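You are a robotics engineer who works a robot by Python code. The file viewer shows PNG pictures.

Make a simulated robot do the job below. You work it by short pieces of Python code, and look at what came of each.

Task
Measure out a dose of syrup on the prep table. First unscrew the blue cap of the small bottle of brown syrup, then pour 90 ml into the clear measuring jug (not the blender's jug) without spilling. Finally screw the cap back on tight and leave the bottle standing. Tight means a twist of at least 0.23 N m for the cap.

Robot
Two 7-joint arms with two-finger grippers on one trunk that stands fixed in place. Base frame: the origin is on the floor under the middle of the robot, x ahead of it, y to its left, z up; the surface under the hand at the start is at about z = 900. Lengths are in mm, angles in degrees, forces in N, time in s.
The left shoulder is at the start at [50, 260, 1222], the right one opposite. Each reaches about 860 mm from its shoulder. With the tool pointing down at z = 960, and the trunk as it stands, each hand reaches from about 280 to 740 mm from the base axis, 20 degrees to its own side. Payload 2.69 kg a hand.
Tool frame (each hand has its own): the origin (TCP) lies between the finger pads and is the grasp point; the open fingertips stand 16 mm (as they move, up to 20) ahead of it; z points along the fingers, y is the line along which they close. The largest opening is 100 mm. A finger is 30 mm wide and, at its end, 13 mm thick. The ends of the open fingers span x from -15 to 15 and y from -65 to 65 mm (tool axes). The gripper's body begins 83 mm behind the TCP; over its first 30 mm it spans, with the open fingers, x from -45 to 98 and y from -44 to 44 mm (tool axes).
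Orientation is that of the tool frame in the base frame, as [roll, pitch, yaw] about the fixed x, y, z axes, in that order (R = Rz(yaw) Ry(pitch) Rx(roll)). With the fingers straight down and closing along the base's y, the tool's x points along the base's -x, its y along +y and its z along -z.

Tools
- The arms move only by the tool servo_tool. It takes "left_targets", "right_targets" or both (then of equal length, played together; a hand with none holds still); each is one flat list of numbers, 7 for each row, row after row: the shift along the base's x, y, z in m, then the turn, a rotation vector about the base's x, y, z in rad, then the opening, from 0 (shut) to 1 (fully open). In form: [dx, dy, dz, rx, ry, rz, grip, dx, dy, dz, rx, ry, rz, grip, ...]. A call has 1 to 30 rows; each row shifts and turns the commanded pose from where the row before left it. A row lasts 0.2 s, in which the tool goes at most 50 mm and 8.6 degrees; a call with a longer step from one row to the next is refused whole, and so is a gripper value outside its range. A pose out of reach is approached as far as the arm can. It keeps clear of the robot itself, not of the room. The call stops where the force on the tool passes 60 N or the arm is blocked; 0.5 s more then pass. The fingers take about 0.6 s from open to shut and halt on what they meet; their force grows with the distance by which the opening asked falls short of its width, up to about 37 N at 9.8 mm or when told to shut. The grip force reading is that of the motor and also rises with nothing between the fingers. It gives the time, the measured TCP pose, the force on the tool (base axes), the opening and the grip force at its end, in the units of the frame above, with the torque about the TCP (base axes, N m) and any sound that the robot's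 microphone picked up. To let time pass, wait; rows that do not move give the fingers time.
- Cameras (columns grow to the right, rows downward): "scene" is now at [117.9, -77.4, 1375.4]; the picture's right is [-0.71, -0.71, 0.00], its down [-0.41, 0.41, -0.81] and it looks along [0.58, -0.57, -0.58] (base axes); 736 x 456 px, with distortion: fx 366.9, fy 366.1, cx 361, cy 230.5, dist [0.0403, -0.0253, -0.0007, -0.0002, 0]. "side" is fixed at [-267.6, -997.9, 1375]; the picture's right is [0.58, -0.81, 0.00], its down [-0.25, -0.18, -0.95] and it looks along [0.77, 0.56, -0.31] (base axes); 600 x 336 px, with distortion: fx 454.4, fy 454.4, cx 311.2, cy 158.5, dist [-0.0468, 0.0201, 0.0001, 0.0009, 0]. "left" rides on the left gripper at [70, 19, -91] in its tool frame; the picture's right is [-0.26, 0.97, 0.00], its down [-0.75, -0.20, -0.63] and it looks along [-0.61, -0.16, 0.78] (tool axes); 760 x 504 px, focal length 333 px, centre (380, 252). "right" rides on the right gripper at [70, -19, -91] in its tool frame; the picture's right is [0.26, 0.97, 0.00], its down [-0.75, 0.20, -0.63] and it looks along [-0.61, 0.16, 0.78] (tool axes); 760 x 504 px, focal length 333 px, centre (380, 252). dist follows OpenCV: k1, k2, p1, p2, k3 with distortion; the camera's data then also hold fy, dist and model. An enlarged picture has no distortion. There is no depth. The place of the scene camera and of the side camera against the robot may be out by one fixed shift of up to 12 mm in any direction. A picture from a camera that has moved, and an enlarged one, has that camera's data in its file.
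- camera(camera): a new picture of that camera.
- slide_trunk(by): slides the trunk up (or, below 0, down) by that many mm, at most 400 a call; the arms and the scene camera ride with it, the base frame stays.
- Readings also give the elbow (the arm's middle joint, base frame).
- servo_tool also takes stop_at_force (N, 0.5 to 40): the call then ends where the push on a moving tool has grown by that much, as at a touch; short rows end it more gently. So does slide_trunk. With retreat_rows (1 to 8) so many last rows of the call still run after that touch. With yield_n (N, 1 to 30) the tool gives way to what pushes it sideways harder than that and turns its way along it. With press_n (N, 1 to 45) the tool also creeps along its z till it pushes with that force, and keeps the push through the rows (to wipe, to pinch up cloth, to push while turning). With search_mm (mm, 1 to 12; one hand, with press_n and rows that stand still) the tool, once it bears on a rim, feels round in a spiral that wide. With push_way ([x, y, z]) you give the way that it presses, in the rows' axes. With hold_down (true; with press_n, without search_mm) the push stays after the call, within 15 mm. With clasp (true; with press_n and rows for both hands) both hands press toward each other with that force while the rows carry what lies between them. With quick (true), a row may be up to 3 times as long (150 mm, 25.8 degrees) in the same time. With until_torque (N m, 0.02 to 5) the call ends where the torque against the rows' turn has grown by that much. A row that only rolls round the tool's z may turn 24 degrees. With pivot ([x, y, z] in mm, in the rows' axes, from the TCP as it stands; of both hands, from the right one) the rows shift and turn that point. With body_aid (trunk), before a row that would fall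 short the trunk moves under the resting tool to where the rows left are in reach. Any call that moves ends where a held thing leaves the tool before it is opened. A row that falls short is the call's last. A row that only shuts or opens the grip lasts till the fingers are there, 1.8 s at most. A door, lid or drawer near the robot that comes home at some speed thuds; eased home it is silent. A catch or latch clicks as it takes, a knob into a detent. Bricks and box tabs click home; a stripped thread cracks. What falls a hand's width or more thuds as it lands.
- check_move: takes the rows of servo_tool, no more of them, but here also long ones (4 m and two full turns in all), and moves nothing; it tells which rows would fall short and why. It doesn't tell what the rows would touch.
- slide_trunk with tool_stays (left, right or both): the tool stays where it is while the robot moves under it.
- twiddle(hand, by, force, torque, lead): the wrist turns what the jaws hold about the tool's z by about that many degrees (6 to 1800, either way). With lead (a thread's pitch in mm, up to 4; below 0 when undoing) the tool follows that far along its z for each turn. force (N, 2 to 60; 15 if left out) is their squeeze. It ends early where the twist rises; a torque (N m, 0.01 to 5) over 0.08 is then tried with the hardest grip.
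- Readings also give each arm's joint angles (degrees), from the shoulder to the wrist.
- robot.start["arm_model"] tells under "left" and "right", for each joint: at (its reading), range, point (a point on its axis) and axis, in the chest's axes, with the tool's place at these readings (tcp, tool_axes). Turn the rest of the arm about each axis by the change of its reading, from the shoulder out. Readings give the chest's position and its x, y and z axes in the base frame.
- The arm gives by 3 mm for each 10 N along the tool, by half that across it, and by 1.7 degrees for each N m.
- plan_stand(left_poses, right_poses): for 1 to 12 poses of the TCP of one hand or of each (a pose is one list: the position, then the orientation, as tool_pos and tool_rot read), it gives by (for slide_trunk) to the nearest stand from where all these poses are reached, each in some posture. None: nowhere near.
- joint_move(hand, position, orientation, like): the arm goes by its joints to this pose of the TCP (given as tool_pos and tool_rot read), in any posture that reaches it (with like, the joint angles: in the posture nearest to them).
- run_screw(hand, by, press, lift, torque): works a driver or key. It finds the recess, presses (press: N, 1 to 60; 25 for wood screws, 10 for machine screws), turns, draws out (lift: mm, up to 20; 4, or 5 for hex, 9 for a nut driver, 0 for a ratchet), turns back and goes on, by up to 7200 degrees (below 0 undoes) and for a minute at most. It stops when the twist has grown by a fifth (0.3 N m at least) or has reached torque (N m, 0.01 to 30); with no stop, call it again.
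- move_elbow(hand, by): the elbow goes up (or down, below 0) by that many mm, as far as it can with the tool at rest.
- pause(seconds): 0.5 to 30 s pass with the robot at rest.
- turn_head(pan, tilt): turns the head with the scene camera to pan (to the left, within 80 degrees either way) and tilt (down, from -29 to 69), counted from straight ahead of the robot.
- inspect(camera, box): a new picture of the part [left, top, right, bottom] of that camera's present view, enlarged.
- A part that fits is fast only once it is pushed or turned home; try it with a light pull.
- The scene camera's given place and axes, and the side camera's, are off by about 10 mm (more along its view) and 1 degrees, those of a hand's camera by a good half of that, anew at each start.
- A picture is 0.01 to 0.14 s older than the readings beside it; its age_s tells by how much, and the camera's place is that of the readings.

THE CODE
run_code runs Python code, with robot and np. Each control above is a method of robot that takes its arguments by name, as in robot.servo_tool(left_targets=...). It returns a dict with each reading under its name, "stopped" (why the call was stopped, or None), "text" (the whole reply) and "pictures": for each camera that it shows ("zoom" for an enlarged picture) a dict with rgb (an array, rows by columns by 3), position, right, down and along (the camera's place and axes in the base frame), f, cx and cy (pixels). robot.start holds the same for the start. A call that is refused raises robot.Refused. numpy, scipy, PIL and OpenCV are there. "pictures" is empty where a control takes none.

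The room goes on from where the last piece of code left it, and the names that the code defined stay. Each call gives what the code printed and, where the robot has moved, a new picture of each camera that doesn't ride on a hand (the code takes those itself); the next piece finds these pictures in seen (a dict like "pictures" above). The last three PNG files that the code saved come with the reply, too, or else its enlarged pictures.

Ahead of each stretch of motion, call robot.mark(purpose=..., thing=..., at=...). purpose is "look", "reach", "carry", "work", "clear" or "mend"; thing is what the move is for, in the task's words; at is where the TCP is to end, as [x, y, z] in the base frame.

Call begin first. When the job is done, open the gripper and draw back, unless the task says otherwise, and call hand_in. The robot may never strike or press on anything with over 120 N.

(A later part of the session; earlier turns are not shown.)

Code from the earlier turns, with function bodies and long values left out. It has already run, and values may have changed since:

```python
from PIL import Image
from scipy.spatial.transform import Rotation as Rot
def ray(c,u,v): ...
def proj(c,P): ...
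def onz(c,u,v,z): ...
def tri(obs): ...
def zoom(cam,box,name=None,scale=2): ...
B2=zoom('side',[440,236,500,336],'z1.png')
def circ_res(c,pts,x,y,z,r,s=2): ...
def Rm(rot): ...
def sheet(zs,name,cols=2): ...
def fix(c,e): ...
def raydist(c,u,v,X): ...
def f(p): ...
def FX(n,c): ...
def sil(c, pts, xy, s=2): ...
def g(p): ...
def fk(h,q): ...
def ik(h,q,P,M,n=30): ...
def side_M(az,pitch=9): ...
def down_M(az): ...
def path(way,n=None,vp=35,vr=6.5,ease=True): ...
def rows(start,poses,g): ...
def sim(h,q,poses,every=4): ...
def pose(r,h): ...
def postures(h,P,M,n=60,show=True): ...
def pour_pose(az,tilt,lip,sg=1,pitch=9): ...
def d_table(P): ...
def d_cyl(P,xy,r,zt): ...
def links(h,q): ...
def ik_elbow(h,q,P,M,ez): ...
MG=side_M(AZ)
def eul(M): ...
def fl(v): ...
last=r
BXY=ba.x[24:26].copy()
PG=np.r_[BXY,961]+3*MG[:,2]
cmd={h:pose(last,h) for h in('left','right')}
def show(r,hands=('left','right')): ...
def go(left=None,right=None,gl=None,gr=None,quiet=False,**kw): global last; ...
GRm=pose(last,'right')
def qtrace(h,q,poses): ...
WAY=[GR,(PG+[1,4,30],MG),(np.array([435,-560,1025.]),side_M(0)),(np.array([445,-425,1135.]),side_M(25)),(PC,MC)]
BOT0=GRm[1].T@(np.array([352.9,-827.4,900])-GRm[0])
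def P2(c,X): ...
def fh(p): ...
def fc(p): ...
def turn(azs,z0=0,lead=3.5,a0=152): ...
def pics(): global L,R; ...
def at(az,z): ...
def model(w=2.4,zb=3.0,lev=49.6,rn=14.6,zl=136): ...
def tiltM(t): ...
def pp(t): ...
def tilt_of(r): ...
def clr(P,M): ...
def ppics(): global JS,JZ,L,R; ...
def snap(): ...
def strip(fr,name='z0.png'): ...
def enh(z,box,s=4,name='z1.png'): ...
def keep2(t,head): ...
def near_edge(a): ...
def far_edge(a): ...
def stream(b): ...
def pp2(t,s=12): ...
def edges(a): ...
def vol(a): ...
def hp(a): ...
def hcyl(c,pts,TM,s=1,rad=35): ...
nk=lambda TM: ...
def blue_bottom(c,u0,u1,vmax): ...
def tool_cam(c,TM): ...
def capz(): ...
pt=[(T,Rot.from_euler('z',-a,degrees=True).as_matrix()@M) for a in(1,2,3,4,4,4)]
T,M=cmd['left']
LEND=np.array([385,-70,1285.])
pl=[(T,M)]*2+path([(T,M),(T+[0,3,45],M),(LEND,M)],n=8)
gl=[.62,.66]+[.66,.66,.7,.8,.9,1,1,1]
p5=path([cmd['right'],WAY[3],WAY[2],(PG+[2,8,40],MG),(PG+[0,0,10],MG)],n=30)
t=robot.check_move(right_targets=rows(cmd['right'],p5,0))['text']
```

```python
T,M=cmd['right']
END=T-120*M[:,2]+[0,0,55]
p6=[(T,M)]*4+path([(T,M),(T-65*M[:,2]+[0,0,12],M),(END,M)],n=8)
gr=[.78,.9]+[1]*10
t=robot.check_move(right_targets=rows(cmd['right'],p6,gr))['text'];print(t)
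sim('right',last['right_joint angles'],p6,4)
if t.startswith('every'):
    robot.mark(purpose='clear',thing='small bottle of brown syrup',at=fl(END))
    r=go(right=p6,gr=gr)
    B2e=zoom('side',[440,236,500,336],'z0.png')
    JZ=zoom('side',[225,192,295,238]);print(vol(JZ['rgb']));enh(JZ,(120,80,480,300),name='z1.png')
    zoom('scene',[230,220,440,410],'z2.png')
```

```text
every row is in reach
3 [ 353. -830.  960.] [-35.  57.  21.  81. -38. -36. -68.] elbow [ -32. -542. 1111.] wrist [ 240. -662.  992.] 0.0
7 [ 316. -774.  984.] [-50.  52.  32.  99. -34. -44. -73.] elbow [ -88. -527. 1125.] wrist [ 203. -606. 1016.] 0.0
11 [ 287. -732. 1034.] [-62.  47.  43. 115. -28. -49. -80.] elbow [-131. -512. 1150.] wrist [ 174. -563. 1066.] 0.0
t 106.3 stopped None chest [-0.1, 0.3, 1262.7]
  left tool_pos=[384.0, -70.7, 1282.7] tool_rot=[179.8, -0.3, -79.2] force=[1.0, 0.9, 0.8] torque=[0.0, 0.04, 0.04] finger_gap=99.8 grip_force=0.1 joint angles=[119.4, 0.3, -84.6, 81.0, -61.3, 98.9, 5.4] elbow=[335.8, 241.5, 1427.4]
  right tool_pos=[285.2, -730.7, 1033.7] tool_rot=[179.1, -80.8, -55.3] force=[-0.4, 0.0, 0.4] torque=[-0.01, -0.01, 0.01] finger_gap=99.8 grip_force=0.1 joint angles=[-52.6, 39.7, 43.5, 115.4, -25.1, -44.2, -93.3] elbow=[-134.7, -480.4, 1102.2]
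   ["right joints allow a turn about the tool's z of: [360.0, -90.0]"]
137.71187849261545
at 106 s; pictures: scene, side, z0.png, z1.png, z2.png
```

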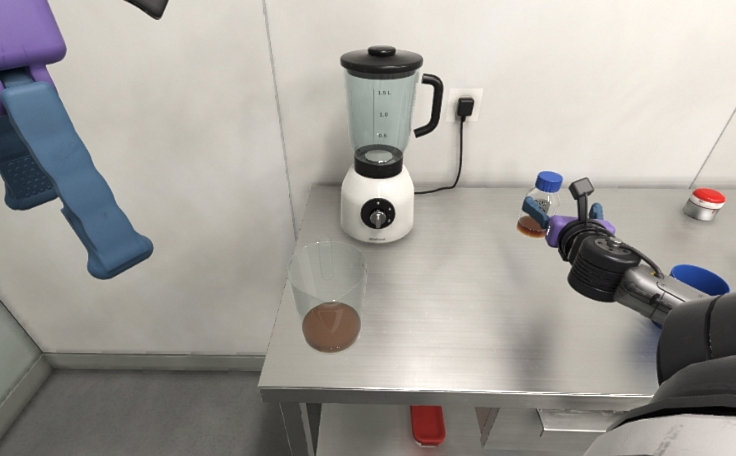

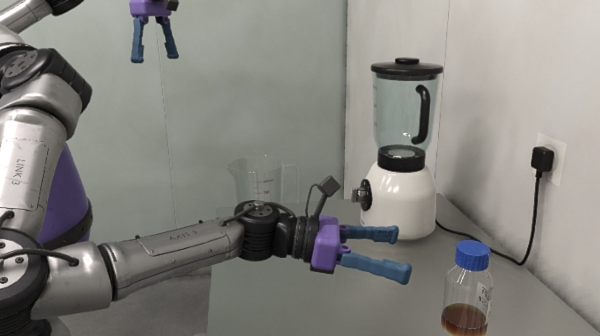

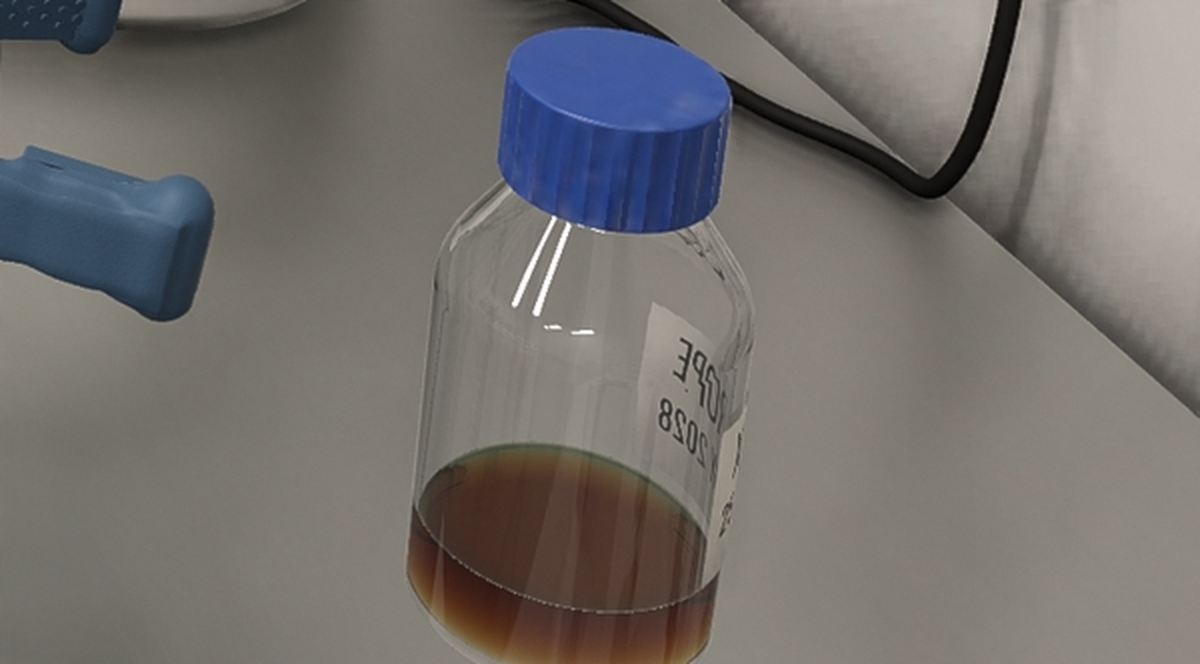

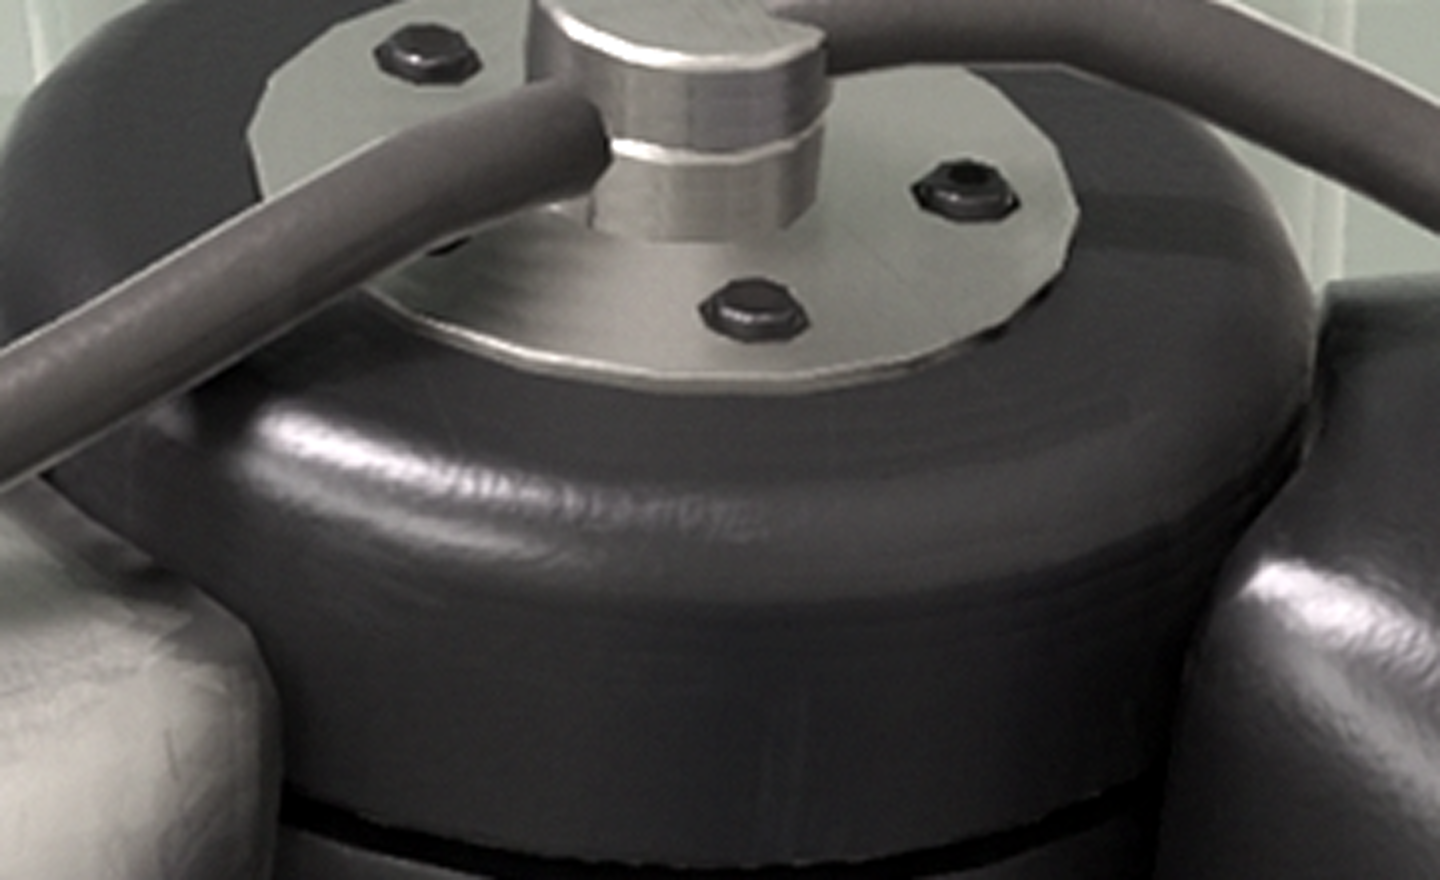

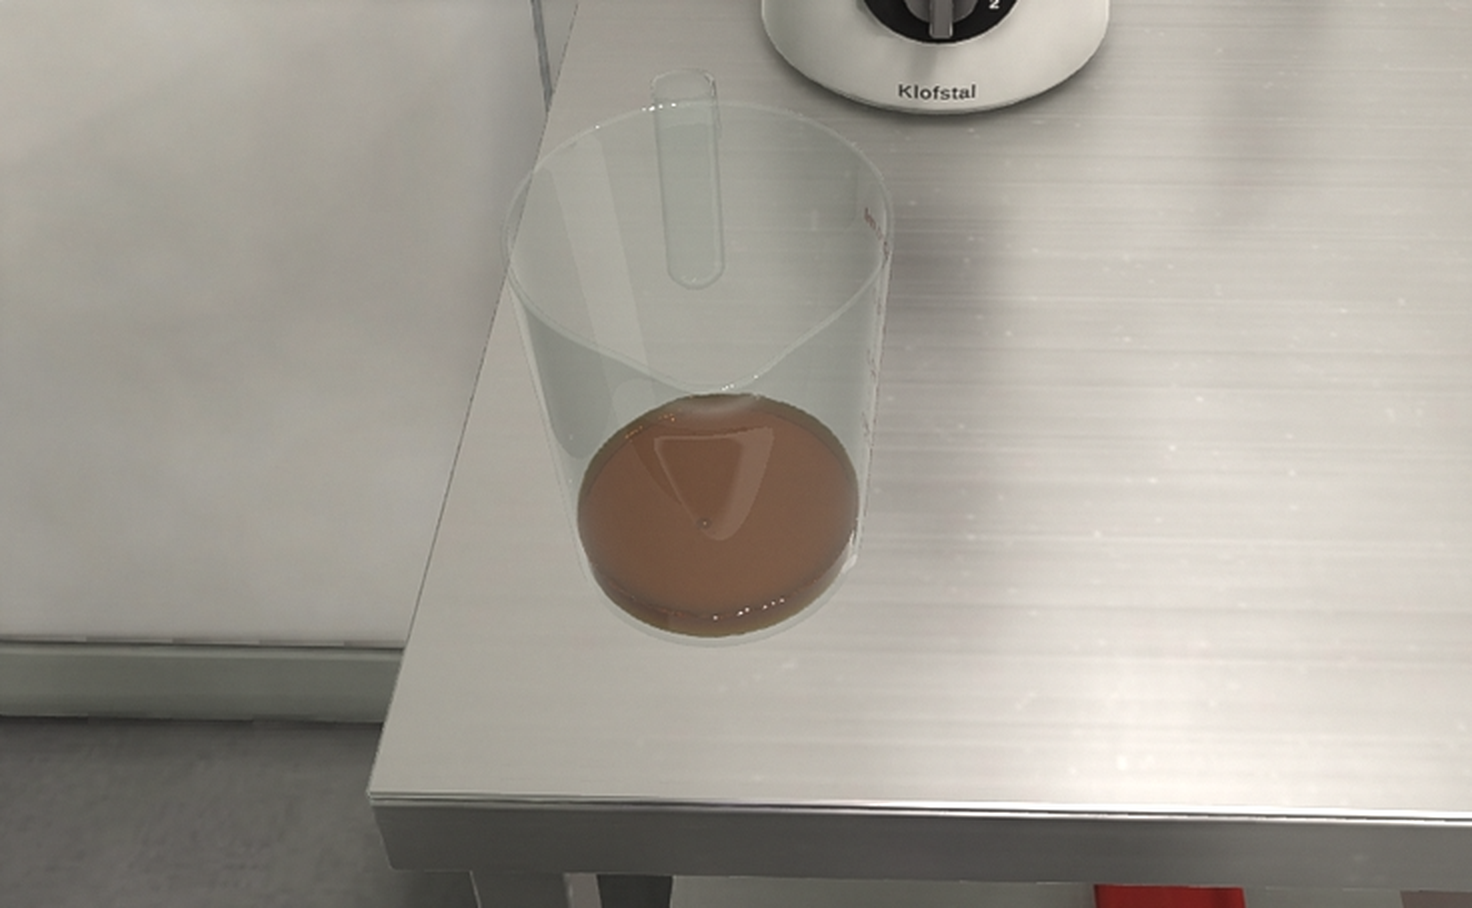

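```python
TM=(np.r_[BXY,900]-GRm[1]@BOT0,GRm[1])
a=hcyl(FX('side',B2),[(530,497),(620,514),(680,509)],TM,2);b_=hcyl(FX('side',B2e),[(522,597),(612,614),(672,607)],TM,2)
print(a,b_,np.pi*32**2*(a.mean()-b_.mean())/1000)
```

```text
[49.22 49.57 49.49] [22.71 22.99 22.98] 85.34436759238454
at 106 s; pictures: none, as the robot has not moved
```

Request:
hand_in()

```text
Handed in.
```

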